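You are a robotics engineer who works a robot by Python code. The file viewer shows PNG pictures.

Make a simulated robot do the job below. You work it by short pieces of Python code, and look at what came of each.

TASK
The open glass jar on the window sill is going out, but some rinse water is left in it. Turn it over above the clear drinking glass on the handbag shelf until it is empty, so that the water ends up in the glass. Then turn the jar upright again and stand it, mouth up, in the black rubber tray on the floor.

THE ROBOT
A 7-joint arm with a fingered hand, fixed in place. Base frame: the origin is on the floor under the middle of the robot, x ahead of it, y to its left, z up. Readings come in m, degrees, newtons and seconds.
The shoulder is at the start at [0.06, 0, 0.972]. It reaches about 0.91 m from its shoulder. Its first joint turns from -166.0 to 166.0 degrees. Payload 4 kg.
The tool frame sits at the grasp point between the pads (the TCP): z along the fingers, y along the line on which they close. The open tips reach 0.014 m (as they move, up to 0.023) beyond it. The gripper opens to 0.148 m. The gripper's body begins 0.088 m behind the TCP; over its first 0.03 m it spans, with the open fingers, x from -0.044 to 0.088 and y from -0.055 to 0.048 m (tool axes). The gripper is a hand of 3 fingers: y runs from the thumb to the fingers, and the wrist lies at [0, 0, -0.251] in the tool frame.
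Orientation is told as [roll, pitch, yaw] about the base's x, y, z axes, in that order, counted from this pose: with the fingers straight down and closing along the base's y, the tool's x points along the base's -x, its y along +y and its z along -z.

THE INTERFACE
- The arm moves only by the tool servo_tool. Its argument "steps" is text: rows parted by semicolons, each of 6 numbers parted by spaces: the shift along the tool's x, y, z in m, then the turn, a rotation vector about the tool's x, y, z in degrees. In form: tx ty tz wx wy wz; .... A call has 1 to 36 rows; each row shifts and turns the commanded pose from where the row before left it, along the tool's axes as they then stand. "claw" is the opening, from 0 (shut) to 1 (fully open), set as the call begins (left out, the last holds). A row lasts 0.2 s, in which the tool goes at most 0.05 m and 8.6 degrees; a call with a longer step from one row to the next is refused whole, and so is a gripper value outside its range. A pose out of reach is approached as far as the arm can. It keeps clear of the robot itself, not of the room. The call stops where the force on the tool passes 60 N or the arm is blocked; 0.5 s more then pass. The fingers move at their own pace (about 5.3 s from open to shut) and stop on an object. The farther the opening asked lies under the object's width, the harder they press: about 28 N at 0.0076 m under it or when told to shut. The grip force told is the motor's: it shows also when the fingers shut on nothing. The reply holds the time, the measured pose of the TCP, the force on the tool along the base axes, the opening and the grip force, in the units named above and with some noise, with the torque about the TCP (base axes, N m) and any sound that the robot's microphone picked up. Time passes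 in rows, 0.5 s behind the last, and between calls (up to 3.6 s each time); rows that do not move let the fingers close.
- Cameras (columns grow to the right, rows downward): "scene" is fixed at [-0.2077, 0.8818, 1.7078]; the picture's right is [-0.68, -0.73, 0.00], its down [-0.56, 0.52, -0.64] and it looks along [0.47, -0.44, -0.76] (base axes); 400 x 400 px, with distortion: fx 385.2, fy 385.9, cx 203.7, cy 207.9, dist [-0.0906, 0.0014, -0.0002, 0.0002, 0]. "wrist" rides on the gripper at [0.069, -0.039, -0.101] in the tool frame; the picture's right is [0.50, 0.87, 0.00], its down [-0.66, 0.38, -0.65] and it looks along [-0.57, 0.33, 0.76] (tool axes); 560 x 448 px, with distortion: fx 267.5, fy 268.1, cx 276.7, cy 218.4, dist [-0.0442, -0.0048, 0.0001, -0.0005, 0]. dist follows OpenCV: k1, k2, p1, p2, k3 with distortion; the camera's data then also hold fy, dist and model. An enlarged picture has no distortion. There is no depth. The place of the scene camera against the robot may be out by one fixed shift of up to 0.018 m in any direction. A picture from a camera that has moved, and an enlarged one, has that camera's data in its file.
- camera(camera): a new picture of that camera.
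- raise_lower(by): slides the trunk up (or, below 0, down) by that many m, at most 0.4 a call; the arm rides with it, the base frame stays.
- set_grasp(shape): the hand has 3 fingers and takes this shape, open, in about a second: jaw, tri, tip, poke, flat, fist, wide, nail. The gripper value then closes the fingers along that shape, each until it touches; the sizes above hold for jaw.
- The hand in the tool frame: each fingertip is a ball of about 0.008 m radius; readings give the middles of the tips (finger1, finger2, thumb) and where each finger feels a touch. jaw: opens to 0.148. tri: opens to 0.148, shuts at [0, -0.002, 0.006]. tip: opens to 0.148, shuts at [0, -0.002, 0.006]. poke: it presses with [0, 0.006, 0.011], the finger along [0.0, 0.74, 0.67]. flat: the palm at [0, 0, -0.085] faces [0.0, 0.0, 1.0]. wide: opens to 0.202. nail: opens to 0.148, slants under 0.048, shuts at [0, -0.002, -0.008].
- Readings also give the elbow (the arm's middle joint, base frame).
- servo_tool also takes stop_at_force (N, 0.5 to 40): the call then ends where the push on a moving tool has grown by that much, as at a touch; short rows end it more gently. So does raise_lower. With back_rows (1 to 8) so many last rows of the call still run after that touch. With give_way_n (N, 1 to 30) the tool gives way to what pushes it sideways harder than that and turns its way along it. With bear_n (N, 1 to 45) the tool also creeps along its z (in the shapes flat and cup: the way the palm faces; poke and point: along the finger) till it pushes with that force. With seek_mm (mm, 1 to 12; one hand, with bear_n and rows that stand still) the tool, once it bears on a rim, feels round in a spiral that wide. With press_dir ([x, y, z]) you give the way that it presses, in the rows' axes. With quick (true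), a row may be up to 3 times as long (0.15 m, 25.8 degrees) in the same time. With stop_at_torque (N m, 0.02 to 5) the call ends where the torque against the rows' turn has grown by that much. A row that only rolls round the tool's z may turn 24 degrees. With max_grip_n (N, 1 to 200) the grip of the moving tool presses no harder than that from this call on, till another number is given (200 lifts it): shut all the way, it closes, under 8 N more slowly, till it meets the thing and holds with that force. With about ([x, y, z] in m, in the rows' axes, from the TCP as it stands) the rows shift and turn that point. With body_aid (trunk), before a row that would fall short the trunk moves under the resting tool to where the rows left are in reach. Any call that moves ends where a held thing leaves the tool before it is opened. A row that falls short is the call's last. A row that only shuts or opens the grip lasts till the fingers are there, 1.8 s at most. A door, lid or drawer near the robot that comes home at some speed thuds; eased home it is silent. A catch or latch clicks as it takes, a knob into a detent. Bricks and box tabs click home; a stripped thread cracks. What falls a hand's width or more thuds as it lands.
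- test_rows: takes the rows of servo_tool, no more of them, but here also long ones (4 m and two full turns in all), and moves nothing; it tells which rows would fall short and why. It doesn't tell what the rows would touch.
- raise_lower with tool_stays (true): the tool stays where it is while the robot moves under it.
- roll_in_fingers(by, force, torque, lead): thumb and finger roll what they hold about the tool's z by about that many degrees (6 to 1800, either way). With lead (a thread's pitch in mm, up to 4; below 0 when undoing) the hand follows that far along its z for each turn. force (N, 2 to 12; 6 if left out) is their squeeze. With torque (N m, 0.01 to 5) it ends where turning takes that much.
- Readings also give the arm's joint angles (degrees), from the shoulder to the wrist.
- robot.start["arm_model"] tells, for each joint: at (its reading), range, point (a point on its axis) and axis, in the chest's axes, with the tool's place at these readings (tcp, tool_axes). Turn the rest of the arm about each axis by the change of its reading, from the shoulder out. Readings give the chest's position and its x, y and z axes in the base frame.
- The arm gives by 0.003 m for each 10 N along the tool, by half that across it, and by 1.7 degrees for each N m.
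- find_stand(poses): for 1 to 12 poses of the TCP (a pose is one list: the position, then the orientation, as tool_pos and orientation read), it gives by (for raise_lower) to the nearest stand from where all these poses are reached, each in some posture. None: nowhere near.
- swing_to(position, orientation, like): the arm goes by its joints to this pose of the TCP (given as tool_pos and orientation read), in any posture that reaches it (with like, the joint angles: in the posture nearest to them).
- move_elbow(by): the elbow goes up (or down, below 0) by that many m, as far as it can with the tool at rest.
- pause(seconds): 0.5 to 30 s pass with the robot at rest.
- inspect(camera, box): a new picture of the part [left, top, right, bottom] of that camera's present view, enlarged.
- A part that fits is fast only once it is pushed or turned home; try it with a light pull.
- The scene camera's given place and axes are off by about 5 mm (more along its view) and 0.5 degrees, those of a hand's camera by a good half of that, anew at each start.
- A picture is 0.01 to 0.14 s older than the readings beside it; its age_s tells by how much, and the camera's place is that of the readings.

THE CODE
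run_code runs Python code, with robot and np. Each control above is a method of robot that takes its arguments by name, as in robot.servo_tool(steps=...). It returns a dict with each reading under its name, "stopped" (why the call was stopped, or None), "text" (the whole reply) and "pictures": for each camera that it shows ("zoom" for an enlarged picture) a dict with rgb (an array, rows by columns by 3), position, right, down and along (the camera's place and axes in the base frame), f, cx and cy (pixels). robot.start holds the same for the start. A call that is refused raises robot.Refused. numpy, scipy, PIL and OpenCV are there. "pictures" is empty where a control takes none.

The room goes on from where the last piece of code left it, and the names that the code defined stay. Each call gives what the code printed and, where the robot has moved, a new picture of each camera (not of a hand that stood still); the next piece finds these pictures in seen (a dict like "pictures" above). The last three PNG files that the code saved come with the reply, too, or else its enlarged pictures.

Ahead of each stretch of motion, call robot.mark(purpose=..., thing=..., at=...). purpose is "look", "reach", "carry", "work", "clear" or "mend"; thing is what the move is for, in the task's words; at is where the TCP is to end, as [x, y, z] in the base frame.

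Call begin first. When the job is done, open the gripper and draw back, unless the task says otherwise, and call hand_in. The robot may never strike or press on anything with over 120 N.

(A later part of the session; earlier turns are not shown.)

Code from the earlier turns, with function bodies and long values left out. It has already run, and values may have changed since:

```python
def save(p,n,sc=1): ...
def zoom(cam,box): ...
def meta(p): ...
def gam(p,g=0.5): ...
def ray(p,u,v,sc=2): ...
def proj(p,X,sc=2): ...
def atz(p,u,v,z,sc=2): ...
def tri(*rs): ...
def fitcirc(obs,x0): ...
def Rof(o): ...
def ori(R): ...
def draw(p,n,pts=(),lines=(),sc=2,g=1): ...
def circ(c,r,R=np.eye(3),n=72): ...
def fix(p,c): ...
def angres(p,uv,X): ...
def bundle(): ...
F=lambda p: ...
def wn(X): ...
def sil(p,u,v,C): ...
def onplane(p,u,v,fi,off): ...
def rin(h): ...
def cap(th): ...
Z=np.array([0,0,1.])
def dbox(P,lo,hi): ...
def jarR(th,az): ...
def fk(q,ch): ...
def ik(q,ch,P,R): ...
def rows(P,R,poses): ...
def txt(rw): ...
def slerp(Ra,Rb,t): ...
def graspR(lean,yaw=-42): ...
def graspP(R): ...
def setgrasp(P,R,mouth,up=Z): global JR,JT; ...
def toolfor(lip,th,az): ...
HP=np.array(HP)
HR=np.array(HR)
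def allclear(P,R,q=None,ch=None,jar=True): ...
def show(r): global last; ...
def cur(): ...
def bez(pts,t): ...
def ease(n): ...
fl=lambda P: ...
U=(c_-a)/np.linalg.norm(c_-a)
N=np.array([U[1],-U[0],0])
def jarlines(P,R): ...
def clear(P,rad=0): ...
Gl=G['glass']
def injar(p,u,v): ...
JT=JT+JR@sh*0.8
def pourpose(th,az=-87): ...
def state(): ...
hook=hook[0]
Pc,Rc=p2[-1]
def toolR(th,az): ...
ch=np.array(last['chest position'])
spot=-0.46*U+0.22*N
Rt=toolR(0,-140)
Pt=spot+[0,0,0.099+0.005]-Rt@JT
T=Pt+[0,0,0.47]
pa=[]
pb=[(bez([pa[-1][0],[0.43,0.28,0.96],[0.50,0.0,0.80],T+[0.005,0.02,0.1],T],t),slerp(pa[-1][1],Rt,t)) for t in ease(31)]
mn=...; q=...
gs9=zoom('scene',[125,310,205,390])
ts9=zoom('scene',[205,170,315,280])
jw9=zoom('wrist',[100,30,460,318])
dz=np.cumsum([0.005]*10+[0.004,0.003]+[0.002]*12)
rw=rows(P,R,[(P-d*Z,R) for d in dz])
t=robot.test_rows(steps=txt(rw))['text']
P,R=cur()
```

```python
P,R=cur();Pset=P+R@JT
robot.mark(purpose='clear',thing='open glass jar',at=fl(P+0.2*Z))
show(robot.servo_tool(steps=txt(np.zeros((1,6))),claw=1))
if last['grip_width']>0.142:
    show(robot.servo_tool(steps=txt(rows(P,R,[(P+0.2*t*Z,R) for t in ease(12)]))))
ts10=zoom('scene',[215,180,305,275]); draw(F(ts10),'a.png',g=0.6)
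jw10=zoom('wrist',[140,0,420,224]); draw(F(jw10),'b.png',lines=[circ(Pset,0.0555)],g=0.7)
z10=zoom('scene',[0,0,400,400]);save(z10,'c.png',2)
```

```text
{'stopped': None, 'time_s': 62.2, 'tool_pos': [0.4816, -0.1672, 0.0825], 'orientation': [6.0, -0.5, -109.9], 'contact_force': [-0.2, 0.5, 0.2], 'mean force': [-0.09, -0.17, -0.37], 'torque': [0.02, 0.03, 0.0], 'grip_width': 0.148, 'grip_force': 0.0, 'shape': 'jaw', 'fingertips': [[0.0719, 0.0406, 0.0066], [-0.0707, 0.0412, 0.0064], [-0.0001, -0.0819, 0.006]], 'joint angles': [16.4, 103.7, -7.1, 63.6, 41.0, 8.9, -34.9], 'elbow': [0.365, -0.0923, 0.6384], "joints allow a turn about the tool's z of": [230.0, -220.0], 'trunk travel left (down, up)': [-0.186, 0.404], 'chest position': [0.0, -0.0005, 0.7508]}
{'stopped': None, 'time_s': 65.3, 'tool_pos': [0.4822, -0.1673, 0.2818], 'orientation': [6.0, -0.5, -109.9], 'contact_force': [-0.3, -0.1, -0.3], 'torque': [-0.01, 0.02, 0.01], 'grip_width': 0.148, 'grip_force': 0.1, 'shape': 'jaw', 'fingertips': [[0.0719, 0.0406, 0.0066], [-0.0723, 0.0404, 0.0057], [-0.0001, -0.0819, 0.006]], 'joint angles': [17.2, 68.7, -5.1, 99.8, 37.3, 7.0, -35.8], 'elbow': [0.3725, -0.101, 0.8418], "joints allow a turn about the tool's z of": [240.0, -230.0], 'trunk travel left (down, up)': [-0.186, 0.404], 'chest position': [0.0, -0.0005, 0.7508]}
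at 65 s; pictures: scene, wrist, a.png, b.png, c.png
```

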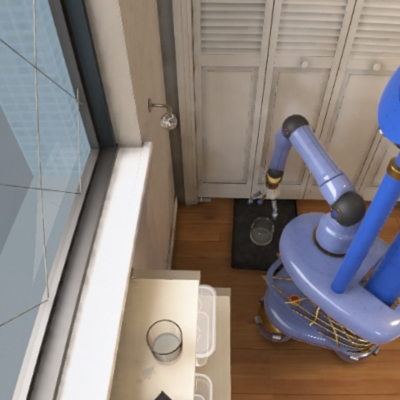

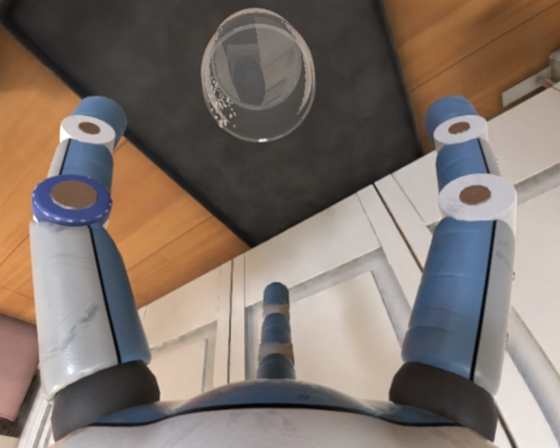

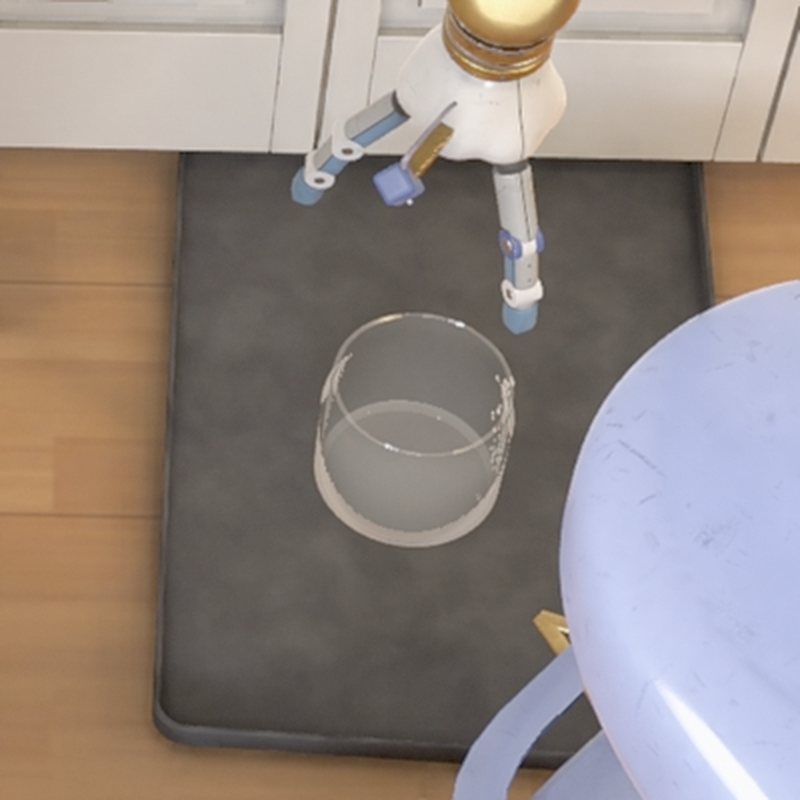

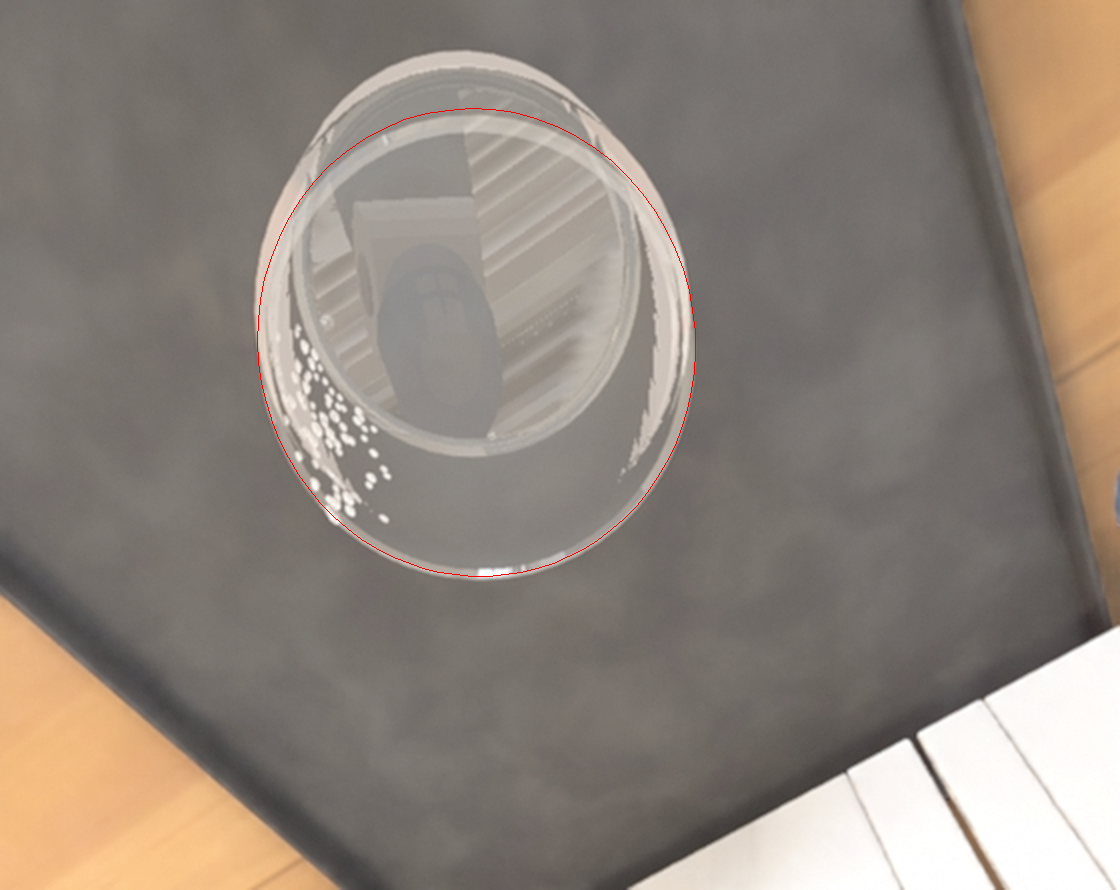

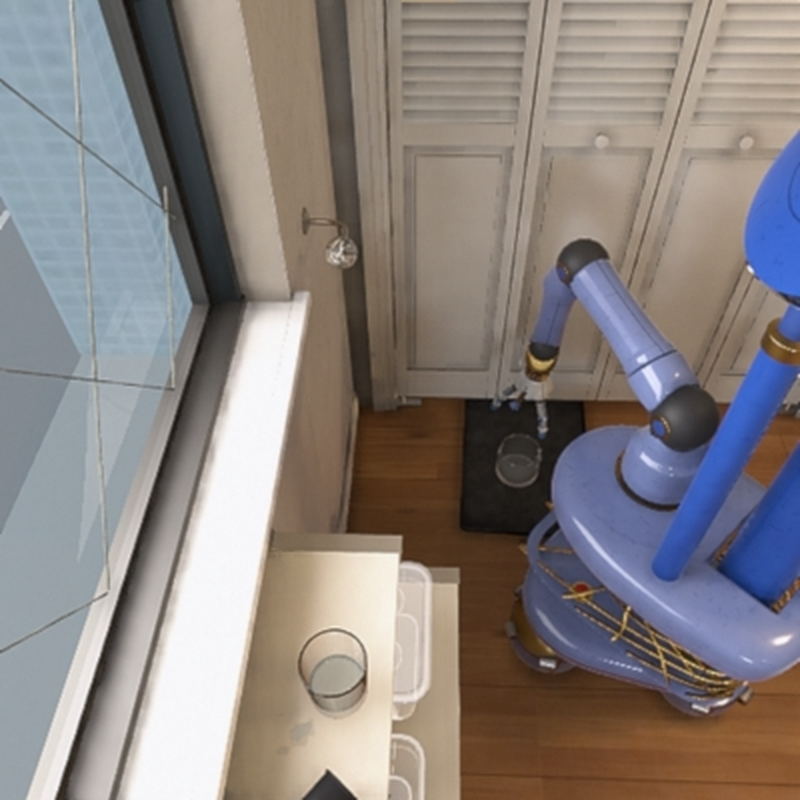

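Request:
hand_in()

```text
Handed in.
```

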